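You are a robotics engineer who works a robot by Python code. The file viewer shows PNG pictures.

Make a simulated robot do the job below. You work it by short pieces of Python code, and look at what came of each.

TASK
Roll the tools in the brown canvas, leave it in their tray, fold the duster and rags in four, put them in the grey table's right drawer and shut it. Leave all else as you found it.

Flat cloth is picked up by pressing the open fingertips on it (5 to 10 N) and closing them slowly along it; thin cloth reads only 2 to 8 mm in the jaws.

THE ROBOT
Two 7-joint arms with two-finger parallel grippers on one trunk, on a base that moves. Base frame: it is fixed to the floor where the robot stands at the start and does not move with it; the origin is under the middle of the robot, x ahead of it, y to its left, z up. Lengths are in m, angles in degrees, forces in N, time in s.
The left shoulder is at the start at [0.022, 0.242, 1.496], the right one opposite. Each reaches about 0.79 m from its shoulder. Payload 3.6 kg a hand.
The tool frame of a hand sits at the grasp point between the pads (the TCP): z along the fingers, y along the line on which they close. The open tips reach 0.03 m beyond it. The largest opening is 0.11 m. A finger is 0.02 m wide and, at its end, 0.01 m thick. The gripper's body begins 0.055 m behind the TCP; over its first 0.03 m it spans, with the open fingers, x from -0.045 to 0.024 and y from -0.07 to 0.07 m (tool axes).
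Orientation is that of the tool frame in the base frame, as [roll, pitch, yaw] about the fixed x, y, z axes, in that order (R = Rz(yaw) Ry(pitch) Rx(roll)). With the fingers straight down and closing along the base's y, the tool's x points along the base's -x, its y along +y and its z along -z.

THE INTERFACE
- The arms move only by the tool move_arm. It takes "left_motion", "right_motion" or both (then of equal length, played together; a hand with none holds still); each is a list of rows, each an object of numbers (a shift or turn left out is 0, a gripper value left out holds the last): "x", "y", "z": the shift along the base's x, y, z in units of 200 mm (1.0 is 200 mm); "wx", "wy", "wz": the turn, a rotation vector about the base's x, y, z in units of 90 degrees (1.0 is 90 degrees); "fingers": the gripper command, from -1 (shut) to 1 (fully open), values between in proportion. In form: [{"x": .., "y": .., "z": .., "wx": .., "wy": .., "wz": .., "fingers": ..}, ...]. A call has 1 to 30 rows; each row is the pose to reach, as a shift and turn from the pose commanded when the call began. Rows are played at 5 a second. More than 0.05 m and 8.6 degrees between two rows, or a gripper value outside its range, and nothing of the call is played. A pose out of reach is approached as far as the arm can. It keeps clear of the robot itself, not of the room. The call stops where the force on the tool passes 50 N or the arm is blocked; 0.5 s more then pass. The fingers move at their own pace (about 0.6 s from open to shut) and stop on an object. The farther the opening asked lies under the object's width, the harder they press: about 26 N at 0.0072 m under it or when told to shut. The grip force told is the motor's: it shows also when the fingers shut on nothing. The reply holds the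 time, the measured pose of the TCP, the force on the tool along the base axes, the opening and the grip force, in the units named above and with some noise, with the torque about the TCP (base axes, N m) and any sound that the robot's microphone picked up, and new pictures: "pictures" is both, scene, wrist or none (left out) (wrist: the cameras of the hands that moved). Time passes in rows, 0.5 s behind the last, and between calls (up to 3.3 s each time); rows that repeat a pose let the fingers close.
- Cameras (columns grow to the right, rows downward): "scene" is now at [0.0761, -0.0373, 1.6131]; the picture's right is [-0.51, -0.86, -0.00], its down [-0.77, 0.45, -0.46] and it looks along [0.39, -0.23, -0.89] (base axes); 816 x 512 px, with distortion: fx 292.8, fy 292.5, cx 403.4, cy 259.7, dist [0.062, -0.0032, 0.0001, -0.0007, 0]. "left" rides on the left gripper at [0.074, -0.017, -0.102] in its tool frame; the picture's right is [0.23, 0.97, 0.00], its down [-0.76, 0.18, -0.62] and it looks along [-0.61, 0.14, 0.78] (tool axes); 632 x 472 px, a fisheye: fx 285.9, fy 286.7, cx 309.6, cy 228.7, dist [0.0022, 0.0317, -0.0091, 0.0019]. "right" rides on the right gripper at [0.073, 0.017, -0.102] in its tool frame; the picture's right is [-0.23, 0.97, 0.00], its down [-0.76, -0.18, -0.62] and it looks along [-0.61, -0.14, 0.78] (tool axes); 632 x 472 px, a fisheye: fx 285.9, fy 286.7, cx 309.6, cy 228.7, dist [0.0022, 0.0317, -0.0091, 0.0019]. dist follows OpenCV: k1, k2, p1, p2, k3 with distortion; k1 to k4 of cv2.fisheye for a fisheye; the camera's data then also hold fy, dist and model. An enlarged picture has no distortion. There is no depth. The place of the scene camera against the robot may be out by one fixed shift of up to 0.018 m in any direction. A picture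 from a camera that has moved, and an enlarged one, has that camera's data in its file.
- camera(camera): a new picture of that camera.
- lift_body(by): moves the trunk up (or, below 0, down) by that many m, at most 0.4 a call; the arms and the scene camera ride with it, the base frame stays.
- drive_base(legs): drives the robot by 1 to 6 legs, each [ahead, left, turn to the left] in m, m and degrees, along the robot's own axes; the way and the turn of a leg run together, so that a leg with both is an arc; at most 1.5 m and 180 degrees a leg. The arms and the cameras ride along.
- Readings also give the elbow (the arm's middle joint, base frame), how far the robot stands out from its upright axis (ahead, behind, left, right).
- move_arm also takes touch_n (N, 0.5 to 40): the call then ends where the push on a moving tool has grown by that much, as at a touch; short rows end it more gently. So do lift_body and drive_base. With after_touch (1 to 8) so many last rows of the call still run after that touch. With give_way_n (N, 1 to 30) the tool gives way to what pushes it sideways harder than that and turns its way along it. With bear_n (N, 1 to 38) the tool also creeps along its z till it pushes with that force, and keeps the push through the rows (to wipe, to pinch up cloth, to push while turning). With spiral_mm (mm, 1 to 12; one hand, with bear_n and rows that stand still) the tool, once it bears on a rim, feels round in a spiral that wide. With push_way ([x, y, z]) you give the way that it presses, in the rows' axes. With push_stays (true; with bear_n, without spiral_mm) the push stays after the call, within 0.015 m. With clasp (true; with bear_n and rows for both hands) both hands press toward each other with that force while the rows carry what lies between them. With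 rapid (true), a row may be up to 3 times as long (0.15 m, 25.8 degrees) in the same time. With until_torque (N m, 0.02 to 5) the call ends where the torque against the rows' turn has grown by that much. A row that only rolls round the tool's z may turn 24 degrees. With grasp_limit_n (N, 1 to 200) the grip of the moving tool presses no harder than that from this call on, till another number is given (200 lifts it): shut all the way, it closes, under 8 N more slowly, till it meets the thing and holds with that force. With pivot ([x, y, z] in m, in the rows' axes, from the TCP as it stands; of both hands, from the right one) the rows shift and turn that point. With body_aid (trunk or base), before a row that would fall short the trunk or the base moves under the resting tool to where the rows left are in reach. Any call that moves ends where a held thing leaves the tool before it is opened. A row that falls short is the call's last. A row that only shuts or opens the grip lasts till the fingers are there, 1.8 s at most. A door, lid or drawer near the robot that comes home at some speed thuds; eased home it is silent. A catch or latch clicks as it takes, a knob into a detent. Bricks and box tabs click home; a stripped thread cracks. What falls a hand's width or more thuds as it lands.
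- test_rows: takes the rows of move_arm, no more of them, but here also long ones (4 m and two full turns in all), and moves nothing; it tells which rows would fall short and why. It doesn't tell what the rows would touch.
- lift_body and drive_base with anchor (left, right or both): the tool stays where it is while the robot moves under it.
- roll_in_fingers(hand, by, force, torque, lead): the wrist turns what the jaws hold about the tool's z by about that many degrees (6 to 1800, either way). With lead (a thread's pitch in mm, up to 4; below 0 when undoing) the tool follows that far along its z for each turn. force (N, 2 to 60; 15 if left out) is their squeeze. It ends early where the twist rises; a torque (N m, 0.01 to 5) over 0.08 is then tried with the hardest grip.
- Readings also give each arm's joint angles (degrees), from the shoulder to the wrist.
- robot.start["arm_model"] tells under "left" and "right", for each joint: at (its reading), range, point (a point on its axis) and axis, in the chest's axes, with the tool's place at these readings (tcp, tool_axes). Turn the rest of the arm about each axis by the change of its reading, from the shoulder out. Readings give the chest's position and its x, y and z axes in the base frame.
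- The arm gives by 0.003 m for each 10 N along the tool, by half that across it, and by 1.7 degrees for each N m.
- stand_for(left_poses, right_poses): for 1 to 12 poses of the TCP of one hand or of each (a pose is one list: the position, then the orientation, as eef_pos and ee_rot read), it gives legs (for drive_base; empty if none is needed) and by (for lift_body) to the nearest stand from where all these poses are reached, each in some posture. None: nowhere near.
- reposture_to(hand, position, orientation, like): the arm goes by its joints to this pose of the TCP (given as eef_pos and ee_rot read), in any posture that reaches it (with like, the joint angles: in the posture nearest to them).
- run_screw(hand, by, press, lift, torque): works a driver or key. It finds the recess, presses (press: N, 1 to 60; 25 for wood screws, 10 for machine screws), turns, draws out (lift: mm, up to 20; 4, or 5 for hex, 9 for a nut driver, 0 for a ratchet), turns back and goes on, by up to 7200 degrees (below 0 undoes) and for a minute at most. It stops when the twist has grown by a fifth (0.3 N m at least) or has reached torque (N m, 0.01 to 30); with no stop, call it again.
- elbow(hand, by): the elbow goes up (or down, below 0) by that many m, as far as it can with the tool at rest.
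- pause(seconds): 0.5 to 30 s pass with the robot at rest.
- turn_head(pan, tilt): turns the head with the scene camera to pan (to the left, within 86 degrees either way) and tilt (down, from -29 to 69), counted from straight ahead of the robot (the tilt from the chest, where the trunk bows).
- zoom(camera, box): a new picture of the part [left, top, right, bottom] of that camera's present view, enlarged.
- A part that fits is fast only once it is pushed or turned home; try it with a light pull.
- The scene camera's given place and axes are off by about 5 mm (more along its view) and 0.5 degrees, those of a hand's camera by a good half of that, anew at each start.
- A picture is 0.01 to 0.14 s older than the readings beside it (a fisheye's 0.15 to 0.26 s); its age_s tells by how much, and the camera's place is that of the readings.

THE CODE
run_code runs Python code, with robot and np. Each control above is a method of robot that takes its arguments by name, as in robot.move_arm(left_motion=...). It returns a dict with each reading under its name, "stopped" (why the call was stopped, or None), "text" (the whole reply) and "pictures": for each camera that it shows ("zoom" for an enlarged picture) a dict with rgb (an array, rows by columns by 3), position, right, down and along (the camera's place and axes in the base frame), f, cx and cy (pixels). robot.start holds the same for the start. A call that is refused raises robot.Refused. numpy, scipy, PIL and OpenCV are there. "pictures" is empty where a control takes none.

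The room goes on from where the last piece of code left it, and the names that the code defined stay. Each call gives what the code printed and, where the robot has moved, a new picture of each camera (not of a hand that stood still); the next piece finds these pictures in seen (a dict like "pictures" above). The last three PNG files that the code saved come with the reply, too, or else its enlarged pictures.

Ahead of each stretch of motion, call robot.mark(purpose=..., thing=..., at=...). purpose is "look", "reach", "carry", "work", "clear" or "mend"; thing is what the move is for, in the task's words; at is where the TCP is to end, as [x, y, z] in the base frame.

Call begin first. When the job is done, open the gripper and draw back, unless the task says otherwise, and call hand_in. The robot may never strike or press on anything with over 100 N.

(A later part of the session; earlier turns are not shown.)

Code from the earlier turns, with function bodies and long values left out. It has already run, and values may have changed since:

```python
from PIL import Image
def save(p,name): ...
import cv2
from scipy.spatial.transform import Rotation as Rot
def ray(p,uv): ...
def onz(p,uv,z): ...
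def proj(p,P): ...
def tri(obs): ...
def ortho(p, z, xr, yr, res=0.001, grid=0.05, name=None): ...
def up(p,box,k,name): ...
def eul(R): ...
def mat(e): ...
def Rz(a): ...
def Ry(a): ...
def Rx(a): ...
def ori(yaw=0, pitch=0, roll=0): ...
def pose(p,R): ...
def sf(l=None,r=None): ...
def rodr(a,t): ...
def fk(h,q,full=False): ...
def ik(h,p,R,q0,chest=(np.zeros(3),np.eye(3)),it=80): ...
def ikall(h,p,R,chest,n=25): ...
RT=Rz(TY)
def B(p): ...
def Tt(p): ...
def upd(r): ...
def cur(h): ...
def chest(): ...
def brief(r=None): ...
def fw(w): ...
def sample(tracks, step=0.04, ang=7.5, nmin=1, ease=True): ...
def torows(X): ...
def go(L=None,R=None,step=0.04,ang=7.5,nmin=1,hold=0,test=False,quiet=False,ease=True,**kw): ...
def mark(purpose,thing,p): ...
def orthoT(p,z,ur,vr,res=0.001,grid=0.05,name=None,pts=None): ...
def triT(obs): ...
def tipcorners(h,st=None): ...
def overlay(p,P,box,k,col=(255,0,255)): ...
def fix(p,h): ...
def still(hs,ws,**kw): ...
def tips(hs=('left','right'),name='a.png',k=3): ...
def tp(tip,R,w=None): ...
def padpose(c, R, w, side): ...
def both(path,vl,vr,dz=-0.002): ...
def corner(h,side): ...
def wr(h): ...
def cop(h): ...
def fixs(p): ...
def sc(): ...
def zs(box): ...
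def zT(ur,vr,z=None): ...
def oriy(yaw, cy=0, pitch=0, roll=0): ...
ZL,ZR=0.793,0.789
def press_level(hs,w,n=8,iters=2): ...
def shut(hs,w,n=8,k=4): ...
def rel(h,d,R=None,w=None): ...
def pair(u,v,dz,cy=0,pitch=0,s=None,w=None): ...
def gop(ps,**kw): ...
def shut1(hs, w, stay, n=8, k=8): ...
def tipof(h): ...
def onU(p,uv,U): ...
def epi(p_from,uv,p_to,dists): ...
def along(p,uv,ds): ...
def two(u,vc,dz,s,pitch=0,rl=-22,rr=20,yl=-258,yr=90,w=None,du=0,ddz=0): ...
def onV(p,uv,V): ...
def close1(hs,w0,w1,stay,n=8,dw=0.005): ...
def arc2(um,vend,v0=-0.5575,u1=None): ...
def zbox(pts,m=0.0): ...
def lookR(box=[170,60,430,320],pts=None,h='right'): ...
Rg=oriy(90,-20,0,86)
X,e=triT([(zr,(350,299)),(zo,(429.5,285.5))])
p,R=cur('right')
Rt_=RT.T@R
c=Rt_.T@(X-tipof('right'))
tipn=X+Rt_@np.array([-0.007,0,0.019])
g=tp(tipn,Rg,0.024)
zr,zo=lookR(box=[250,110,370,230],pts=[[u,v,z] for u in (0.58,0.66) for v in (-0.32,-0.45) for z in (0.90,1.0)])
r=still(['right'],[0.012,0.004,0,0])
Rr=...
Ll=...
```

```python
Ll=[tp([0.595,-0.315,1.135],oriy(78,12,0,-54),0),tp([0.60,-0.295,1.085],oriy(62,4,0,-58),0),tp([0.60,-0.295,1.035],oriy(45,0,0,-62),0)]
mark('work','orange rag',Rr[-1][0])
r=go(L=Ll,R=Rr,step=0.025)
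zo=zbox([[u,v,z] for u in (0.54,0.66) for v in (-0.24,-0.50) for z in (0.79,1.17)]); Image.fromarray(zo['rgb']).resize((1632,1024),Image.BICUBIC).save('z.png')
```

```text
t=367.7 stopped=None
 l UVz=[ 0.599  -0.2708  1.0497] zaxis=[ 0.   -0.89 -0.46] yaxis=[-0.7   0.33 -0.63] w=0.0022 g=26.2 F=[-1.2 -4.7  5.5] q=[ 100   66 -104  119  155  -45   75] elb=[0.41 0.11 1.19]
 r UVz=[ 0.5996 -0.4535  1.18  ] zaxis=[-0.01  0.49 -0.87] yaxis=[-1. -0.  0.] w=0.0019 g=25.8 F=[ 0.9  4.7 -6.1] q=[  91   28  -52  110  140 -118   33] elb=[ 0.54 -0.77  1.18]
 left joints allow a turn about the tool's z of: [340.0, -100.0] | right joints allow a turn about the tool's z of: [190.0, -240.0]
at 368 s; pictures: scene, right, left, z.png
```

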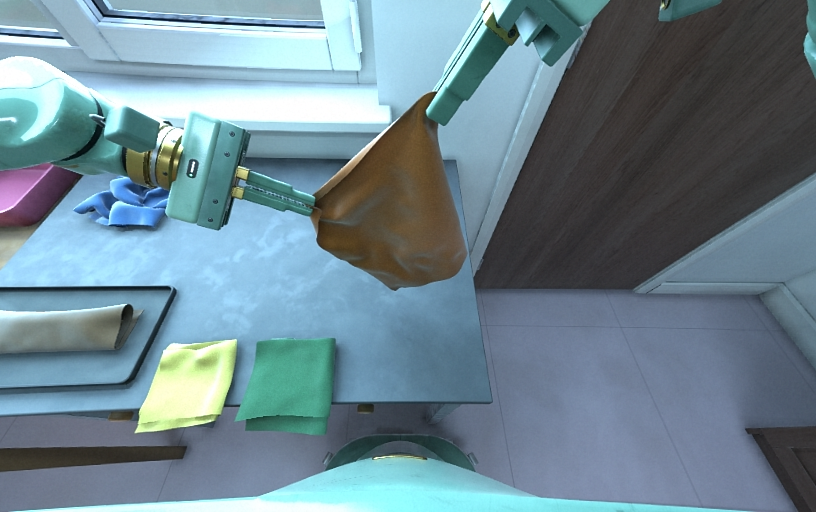

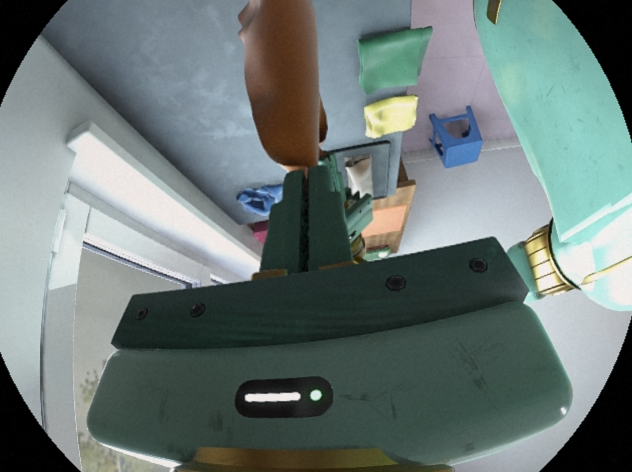

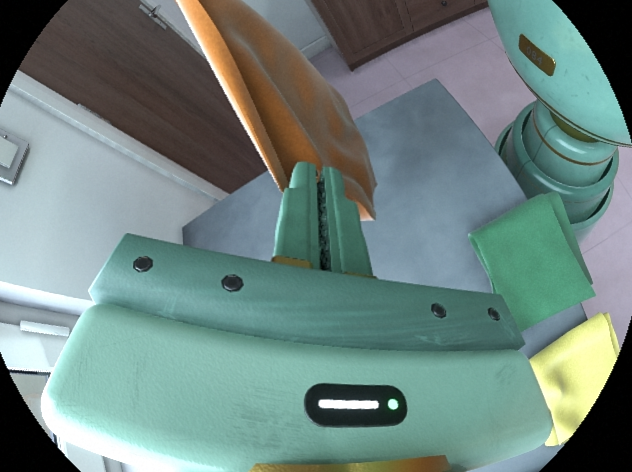

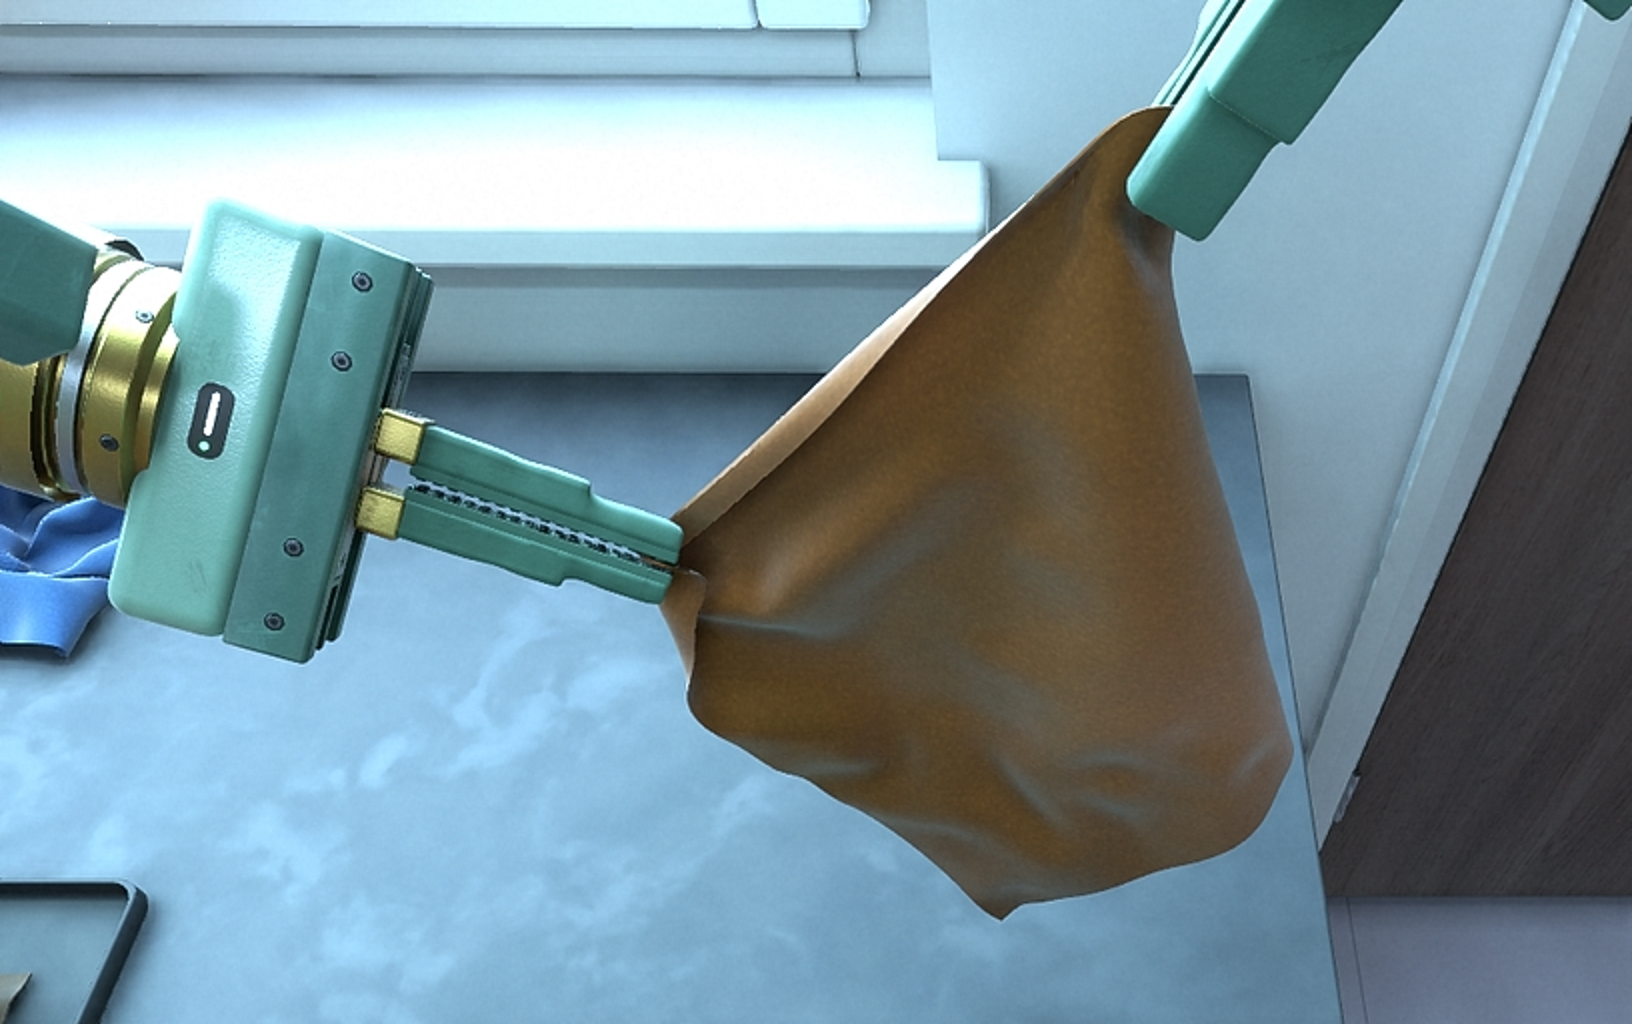

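```python
R0=oriy(45,0,0,-62)
W=[tp([0.60,-0.312,1.035],R0,0.0),tp([0.60,-0.322,1.025],R0,0.02)]
W2=[tp([0.60,-0.285,1.01],oriy(10,3,0,-68),0.026),tp([0.595,-0.275,0.97],oriy(-40,8,0,-76),0.028),tp([0.595,-0.30,0.94],oriy(-90,12,0,-84),0.028)]
t=go(L=W+W2,test=True,ang=8.3)
if 'every row' in t['text']:
    mark('clear','orange rag',W[-1][0])
    r=go(L=W,step=0.008,hold=1,quiet=True)
    mark('reach','orange rag',W2[-1][0])
    r=go(L=W2,ang=8.3)
    zr,zo=lookR(h='left',box=[170,40,450,320],pts=[[u,v,z] for u in (0.54,0.66) for v in (-0.28,-0.50) for z in (0.82,1.1)])
```

```text
23 rows: every row is in reach
t=374.8 stopped=None
 l UVz=[ 0.589  -0.27    0.9431] zaxis=[ 0.21 -0.97 -0.1 ] yaxis=[0.98 0.21 0.  ] w=0.0263 g=0.0 F=[-0.7 -0.2  0.4] q=[ 17  52 -33 112 145 -47 -76] elb=[0.31 0.07 1.  ]
 r UVz=[ 0.5997 -0.4551  1.1815] zaxis=[-0.01  0.5  -0.87] yaxis=[-1. -0.  0.] w=0.0019 g=25.6 F=[ 0.4 -0.1 -0.9] q=[  90   28  -50  110  140 -119   34] elb=[ 0.54 -0.78  1.17]
 left joints allow a turn about the tool's z of: [140.0, -260.0]
at 376 s; pictures: scene, left, zr.png, z.png
```

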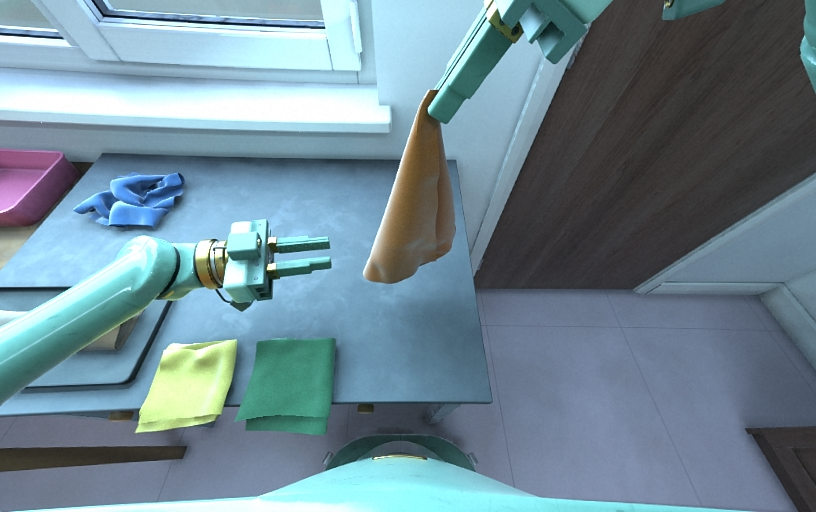

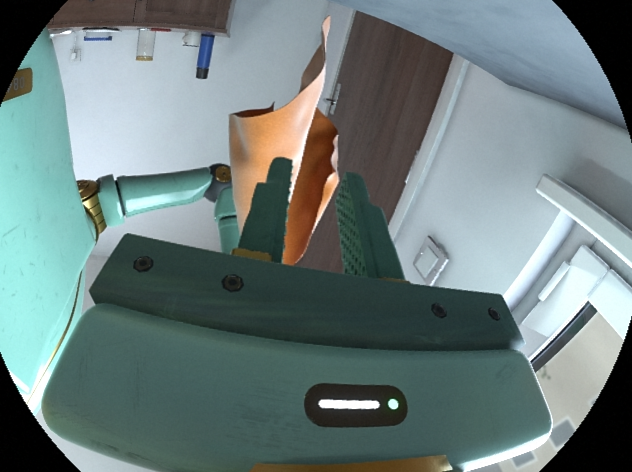

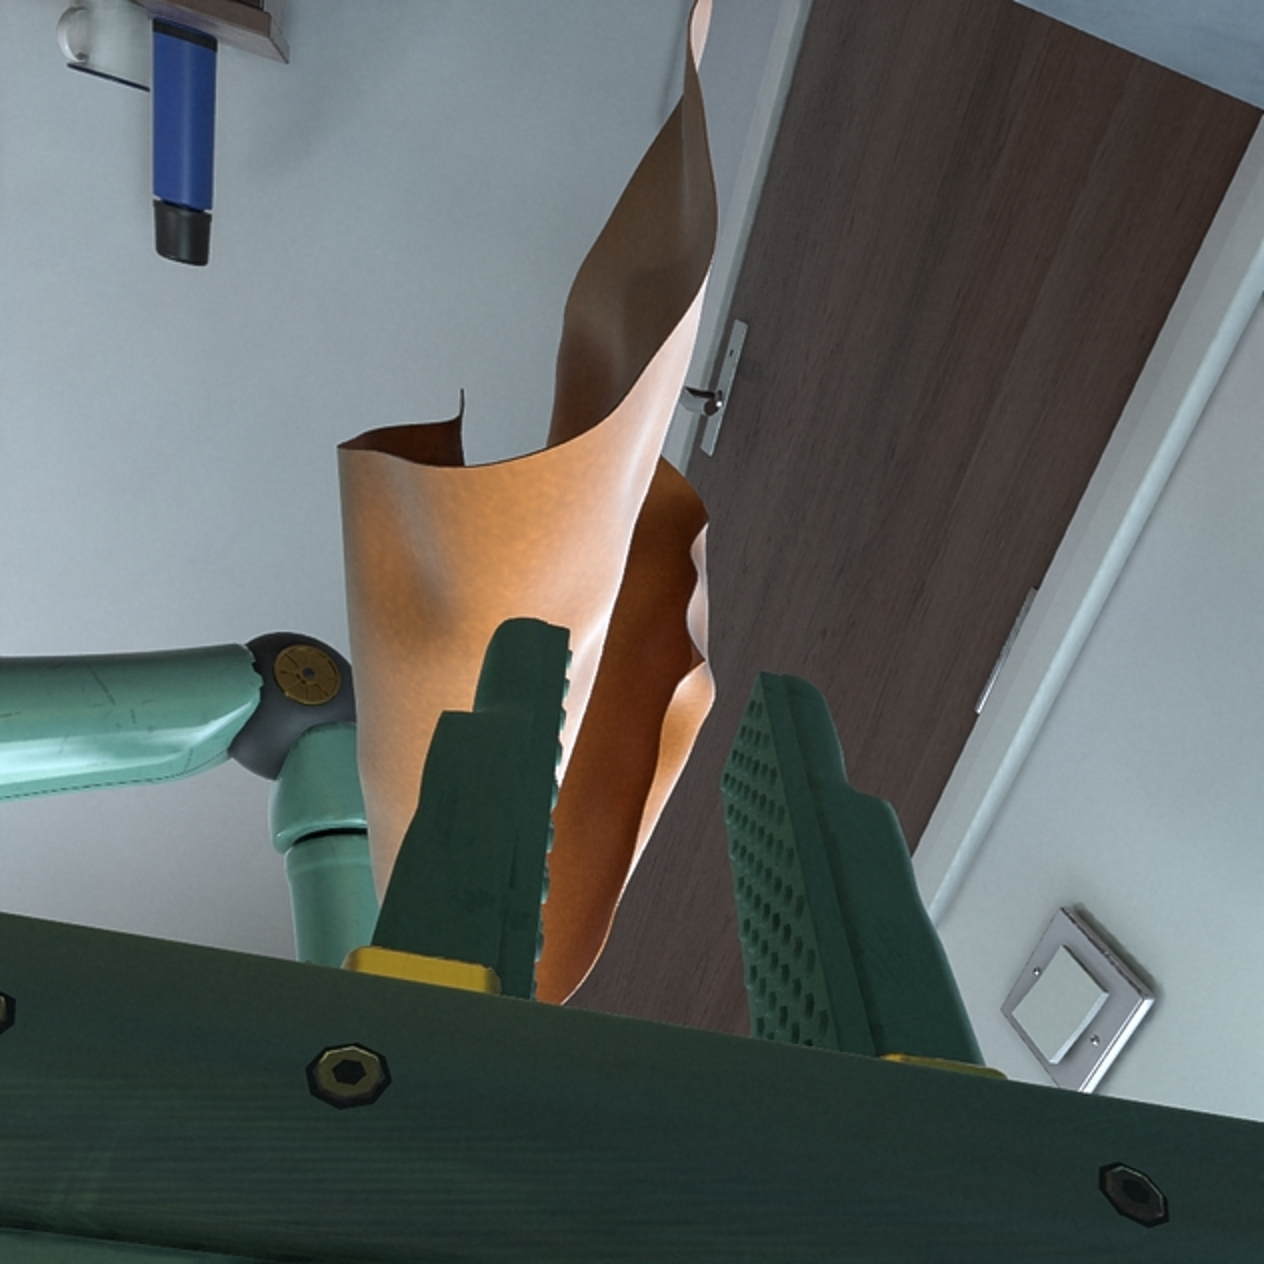

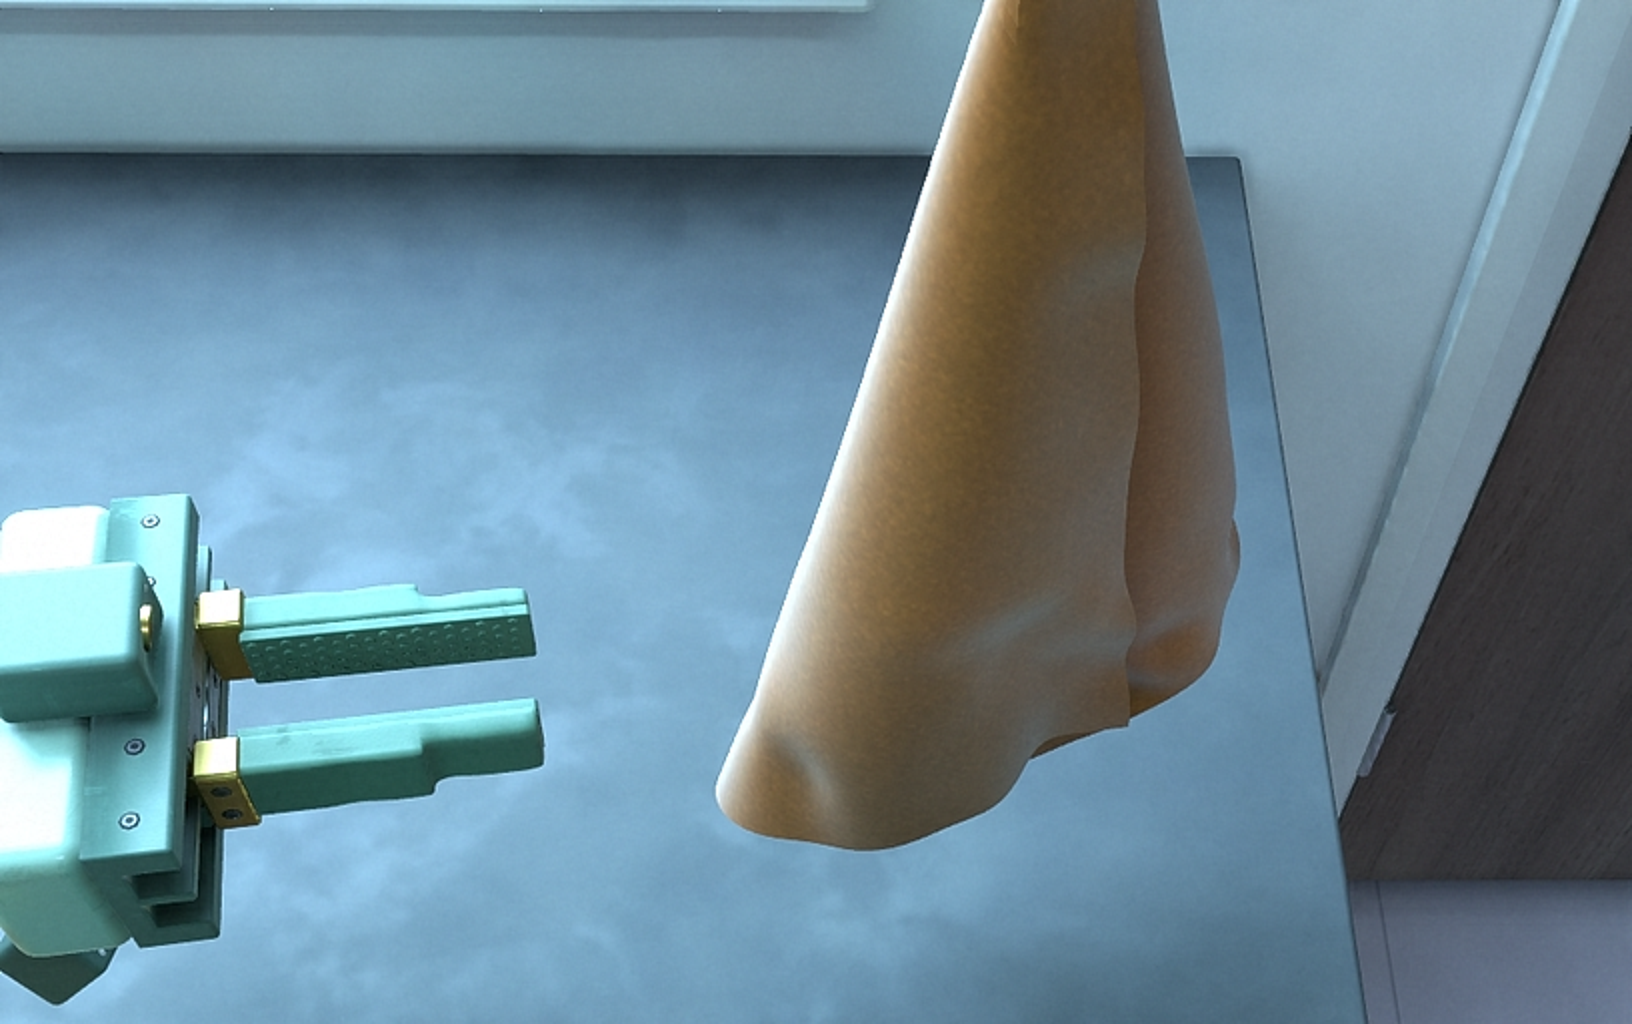

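```python
z=robot.zoom(camera='right',box=[170,0,400,200])['pictures']['zoom']; zq=fix(z,'right'); Image.fromarray(z['rgb']).resize((1264,1264),Image.BICUBIC).save('zq.png')
z=robot.zoom(camera='left',box=[280,110,380,210])['pictures']['zoom']; zl=fix(z,'left'); Image.fromarray(z['rgb']).resize((1264,1264),Image.BICUBIC).save('zl.png')
print('A',triT([(zr,(231,195)),(zo,(564,362.5))]))
```

```text
A (array([ 0.5834, -0.4632,  0.9281]), [0.0021, 0.0021])
at 380 s; pictures: zq.png, zl.png
```

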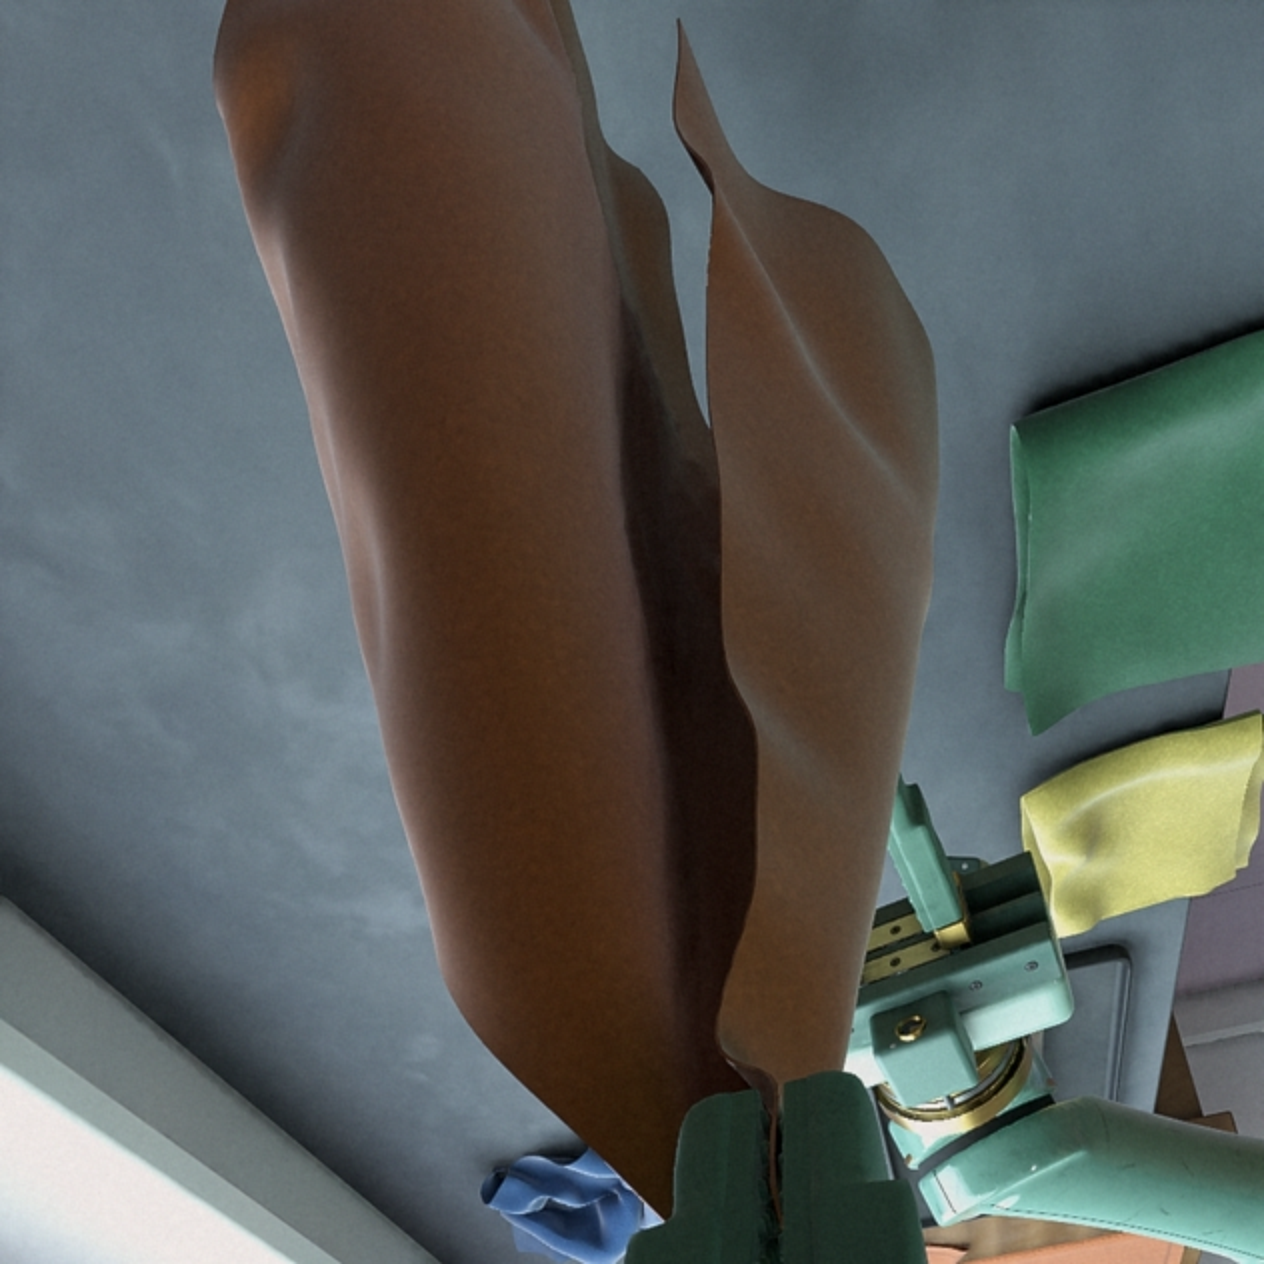

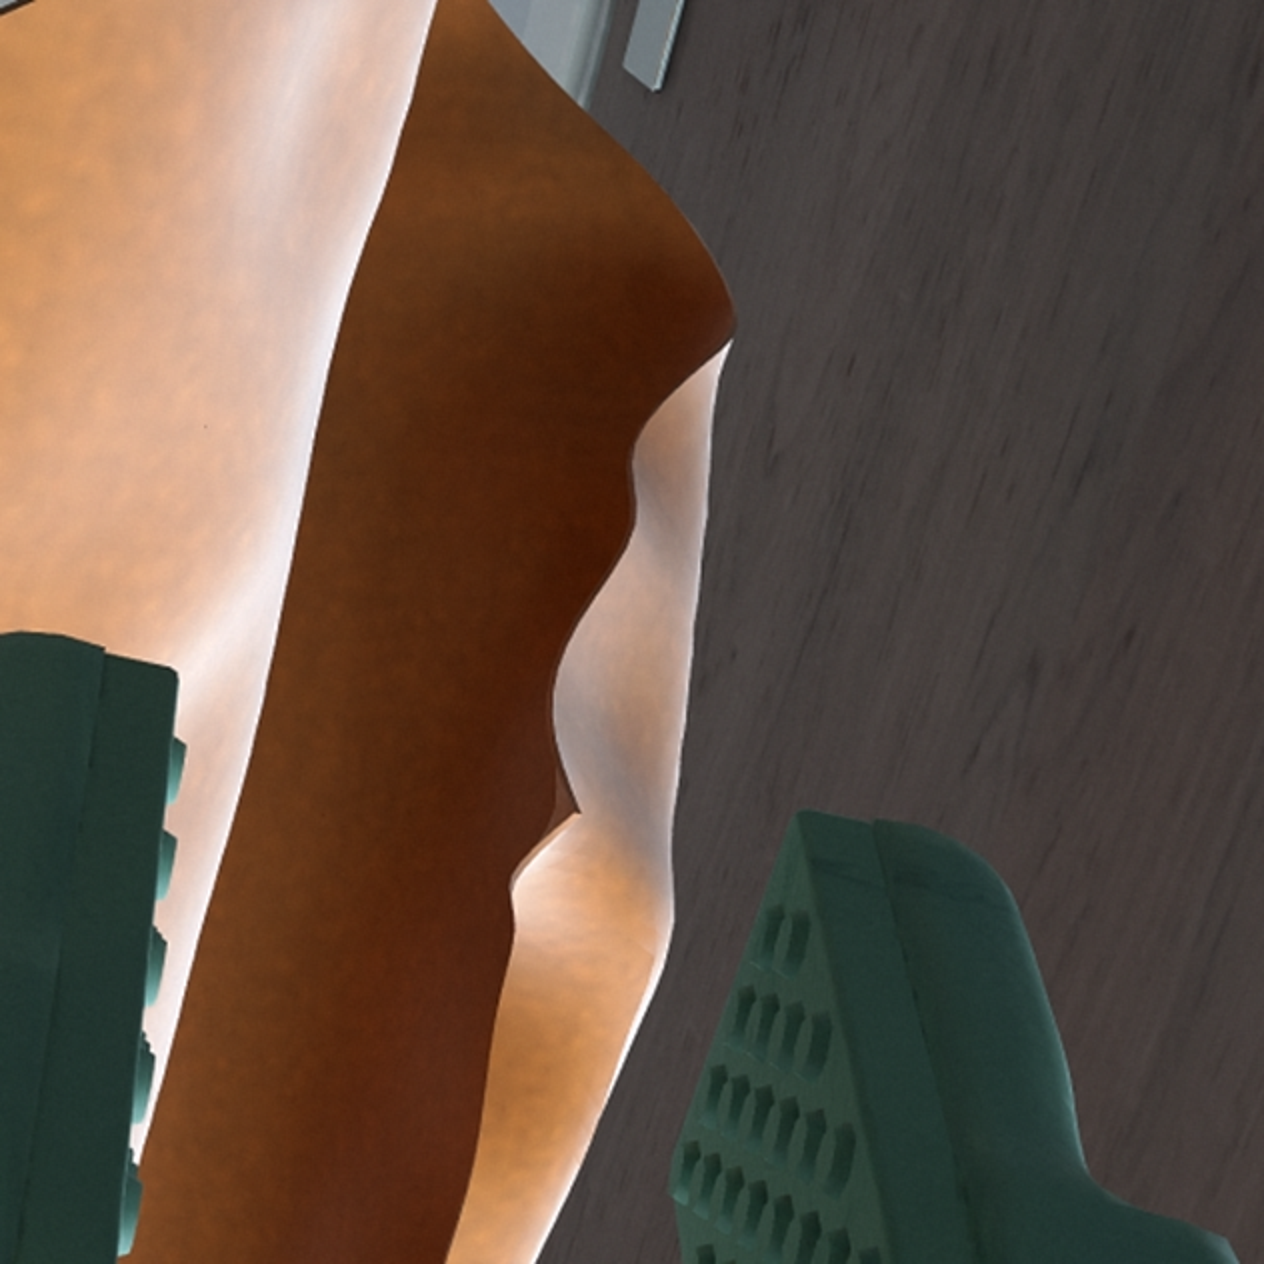

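```python
Bc=np.array([0.599,-0.456,1.168])
o,dv=zl['position'],ray(zl,(289,405))
o=Tt(o); dv=Tt(np.array(dv).reshape(-1))
for s_ in (0.22,0.24,0.26,0.28,0.30,0.32):
    X=o+s_*dv/np.linalg.norm(dv); print(s_,np.round(X,3),round(np.linalg.norm(X-Bc),3))
def twoC(u,dz,pitch=0,vl=-0.336,vr=-0.556,rl=-10,rr=50,yr=270,w=None,ddz=0.006):
    return tp([u,vl,ZL+dz],ori(-90,pitch,rl),w),tp([u,vr,ZR+dz+ddz],ori(yr,pitch,rr),w)
for rr in (45,58):
    ps=[(tp([0.63,-0.43,0.945],oriy(-90,12,0,-84),0),tp([0.60,-0.44,1.155],ori(90,0,30),0)),
    (tp([0.62,-0.36,0.99],oriy(-90,6,0,-60),0),tp([0.60,-0.48,1.13],ori(150,0,35),0)),
    (tp([0.60,-0.34,1.03],oriy(-90,3,0,-35),0),tp([0.58,-0.52,1.09],ori(210,0,42),0)),
    twoC(0.56,0.25,rr=rr),twoC(0.62,0.205,rr=rr),twoC(0.72,0.085,rr=rr),twoC(0.657,0.105,-10,rr=rr),twoC(0.553,0.017,-35,rr=rr)]
    t=gop(ps,step=0.12,ang=25,test=True)
```

```text
0.22 [ 0.625 -0.358  0.956] 0.235
0.24 [ 0.632 -0.375  0.963] 0.223
0.26 [ 0.639 -0.393  0.97 ] 0.212
0.28 [ 0.646 -0.41   0.976] 0.203
0.3 [ 0.653 -0.428  0.983] 0.195
0.32 [ 0.66  -0.445  0.99 ] 0.189
Traceback (most recent call last):
  File "code137", line 14, in <module>
    t=gop(ps,step=0.12,ang=25,test=True)
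  File "code59", line 8, in gop
    return go(L=[a for a,b in ps],R=[b for a,b in ps],**kw)
  File "code12", line 61, in go
    t=robot.test_rows(**args); print(len(rows),'rows:',t['text']); return t
Refused: Expecting ',' delimiter: line 1 column 200001 (char 200000)
at 380 s; pictures: none, as the robot has not moved
```

```python
zo=zbox([[u,v,z] for u in (0.54,0.66) for v in (-0.28,-0.50) for z in (0.82,1.1)])
im=np.array(Image.fromarray(zo['rgb']).resize((1632,1024),Image.BICUBIC))
for uv,col in (((289,405),(255,0,0)),((367,163),(0,0,255))):
    dv=Tt(np.array(ray(zl,uv)).reshape(-1)); dv/=np.linalg.norm(dv)
    for s_ in (0.22,0.24,0.26,0.28,0.30,0.32,0.34,0.36):
        X=o+s_*dv; q=np.array(proj(zo,B(X))).reshape(-1)*2
        cv2.circle(im,(int(q[0]),int(q[1])),4,col,-1); cv2.putText(im,'%.2f/%.3f'%(s_,np.linalg.norm(X-Bc)),(int(q[0])-20,int(q[1])+18),0,0.4,col,1)
Image.fromarray(im).save('z.png')
```

```text
at 380 s; pictures: z.png
```

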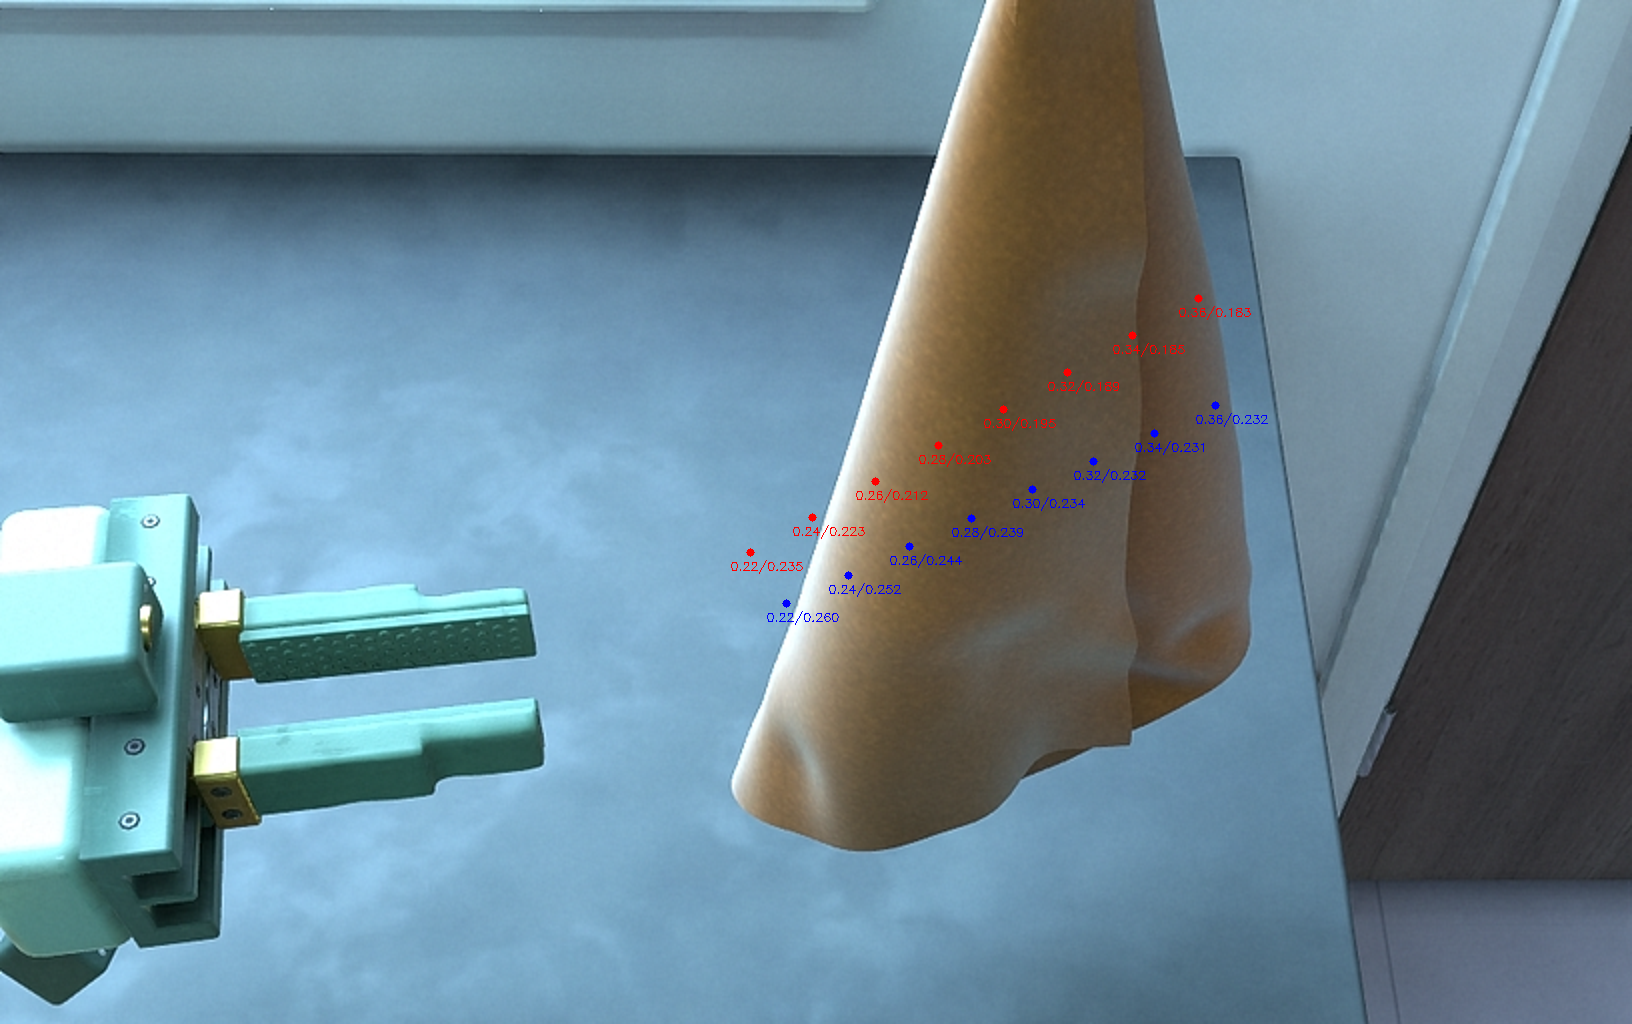

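```python
def longtest(L=None,R=None):
    args={}
    for h,W in (('left',L),('right',R)):
        if W is None: continue
        p0,R0=cur(h); prev=np.zeros(3); rows=[]
        for p,Rm,w in W:
            v=Rot.from_matrix(Rm@R0.T).as_rotvec(); th=np.linalg.norm(v)
            if th>1e-6:
                v2=v/th*(th-2*np.pi)
                if np.linalg.norm(v2-prev)<np.linalg.norm(v-prev): v=v2
            prev=v; d=B(np.array(p)-p0)/0.2; w_=v/(np.pi/2)
            rows.append(dict(x=float(d[0]),y=float(d[1]),z=float(d[2]),wx=float(w_[0]),wy=float(w_[1]),wz=float(w_[2])))
        args[h+'_motion']=rows
    t=robot.test_rows(**args); print(t['text']); return t
for rr in (45,58):
    ps=[(tp([0.642,-0.40,0.97],oriy(-90,20,0,-84),0),tp([0.60,-0.44,1.155],ori(90,0,30),0)),
    (tp([0.62,-0.36,0.99],oriy(-90,10,0,-60),0),tp([0.60,-0.48,1.13],ori(150,0,35),0)),
    (tp([0.60,-0.34,1.03],oriy(-90,3,0,-35),0),tp([0.58,-0.52,1.09],ori(210,0,42),0)),
    twoC(0.56,0.25,rr=rr),twoC(0.62,0.205,rr=rr),twoC(0.72,0.085,rr=rr),twoC(0.657,0.105,-10,rr=rr),twoC(0.553,0.017,-35,rr=rr)]
    t=longtest([a for a,b in ps],[b for a,b in ps])
```

```text
right hand would fall short: row 6, 7, 8 (row 6: joint 6, 7 at its end (1 is at the shoulder); short by 0.06 m and 0.0 degrees; another posture of the arm reaches the last pose; with body_aid the robot looks for a place from which the rows are in reach)
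right hand would fall short: row 6, 7, 8 (row 6: joint 6, 7 at its end (1 is at the shoulder); short by 0.084 m and 0.0 degrees; another posture of the arm reaches the last pose; with body_aid the robot looks for a place from which the rows are in reach)
at 380 s; pictures: scene
```

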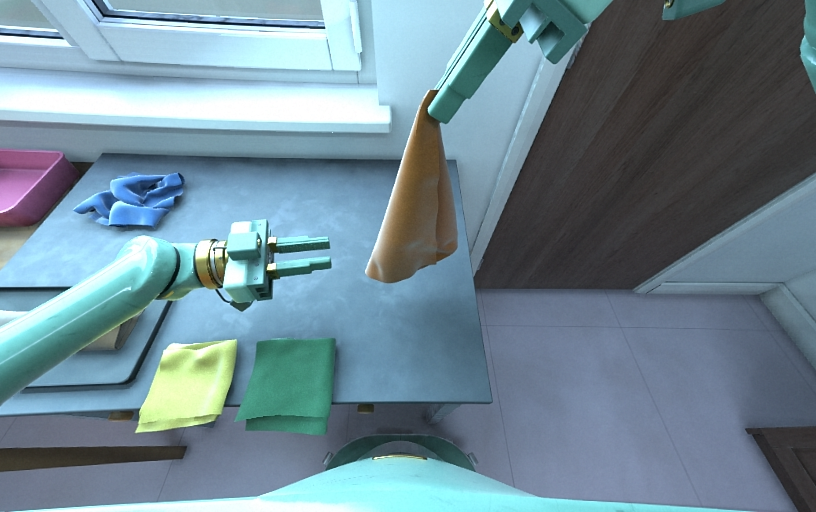

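```python
for yr,rr in ((255,45),(245,45),(235,45),(245,55),(235,55)):
    ps=[(tp([0.642,-0.40,0.97],oriy(-90,20,0,-84),0),tp([0.60,-0.44,1.155],ori(90,0,30),0)),
    (tp([0.62,-0.36,0.99],oriy(-90,10,0,-60),0),tp([0.60,-0.48,1.13],ori(150,0,35),0)),
    (tp([0.60,-0.34,1.03],oriy(-90,3,0,-35),0),tp([0.58,-0.52,1.09],ori(210,0,42),0)),
    twoC(0.56,0.25,rr=rr,yr=yr),twoC(0.62,0.205,rr=rr,yr=yr),twoC(0.72,0.085,rr=rr,yr=yr),twoC(0.657,0.105,-10,rr=rr,yr=yr),twoC(0.553,0.017,-35,rr=rr,yr=yr)]
    print(yr,rr,end=': '); t=longtest([a for a,b in ps],[b for a,b in ps])
print('option A')
longtest(R=[tp([0.60,-0.44,1.155],ori(20,0,20),0),tp([0.60,-0.44,1.155],ori(-30,0,5),0),tp([0.60,-0.44,1.155],ori(-70,0,-5),0)])
longtest(R=[tp([0.60,-0.44,1.155],ori(160,0,20),0),tp([0.60,-0.44,1.155],ori(220,0,5),0),tp([0.60,-0.44,1.155],ori(270,0,0),0)]);
```

```text
255 45: right hand would fall short: row 6, 8 (row 6: joint 6, 7 at its end (1 is at the shoulder); short by 0.012 m and 0.0 degrees; another posture of the arm reaches the last pose; with body_aid the robot looks for a place from which the rows are in reach)
245 45: right hand would fall short: row 8 (row 8: joint 6, 7 at its end (1 is at the shoulder); short by 0.114 m and 26.0 degrees; another posture of the arm reaches the last pose; with body_aid the robot looks for a place from which the rows are in reach)
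235 45: right hand would fall short: row 8 (row 8: the arm would meet the robot's body; short by 0.101 m and 21.0 degrees; another posture of the arm reaches the last pose; with body_aid the robot looks for a place from which the rows are in reach)
245 55: right hand would fall short: row 8 (row 8: joint 6, 7 at its end (1 is at the shoulder); short by 0.12 m and 26.0 degrees; another posture of the arm reaches the last pose; with body_aid the robot looks for a place from which the rows are in reach)
235 55: right hand would fall short: row 8 (row 8: the arm would meet the robot's body; short by 0.1 m and 20.0 degrees; another posture of the arm reaches the last pose; with body_aid the robot looks for a place from which the rows are in reach)
option A
every row is in reach
every row is in reach
at 380 s; pictures: scene
```

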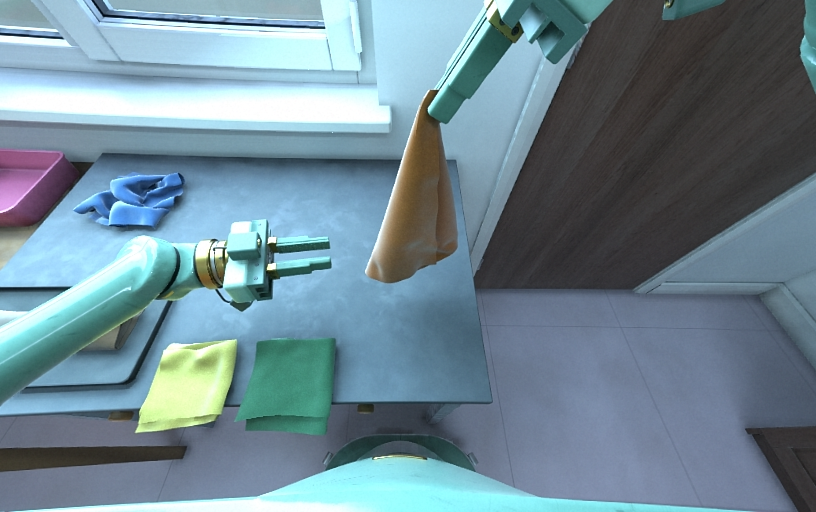

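```python
W=[tp([0.60,-0.442,1.16],oriy(90,-45,0,12),0),tp([0.605,-0.438,1.165],oriy(90,-100,0,-3),0),tp([0.61,-0.43,1.17],oriy(90,-145,0,-15),0)]
t=go(R=W,test=True,ang=8)
if 'every row' in t['text']:
    mark('work','orange rag',W[-1][0])
    r=go(R=W,ang=8,hold=3)
    zr,zo=lookR(h='left',box=[170,40,450,320],pts=[[u,v,z] for u in (0.54,0.66) for v in (-0.28,-0.50) for z in (0.82,1.1)])
```

```text
20 rows: every row is in reach
t=385.1 stopped=None
 l UVz=[ 0.589  -0.2699  0.9431] zaxis=[ 0.21 -0.97 -0.1 ] yaxis=[ 0.98  0.21 -0.  ] w=0.0263 g=0.0 F=[-0.8 -0.2  0.4] q=[ 17  52 -33 112 145 -47 -76] elb=[0.31 0.07 1.  ]
 r UVz=[ 0.6151 -0.436   1.199 ] zaxis=[-0.15  0.21 -0.97] yaxis=[ 0.81  0.58 -0.  ] w=0.0019 g=26.5 F=[ 0.3 -0.1 -0.6] q=[ 127   21  -94   90  163 -107  158] elb=[ 0.52 -0.73  1.34]
 right joints allow a turn about the tool's z of: [10.0, -360.0]
at 386 s; pictures: scene, right, zr.png, z.png
```

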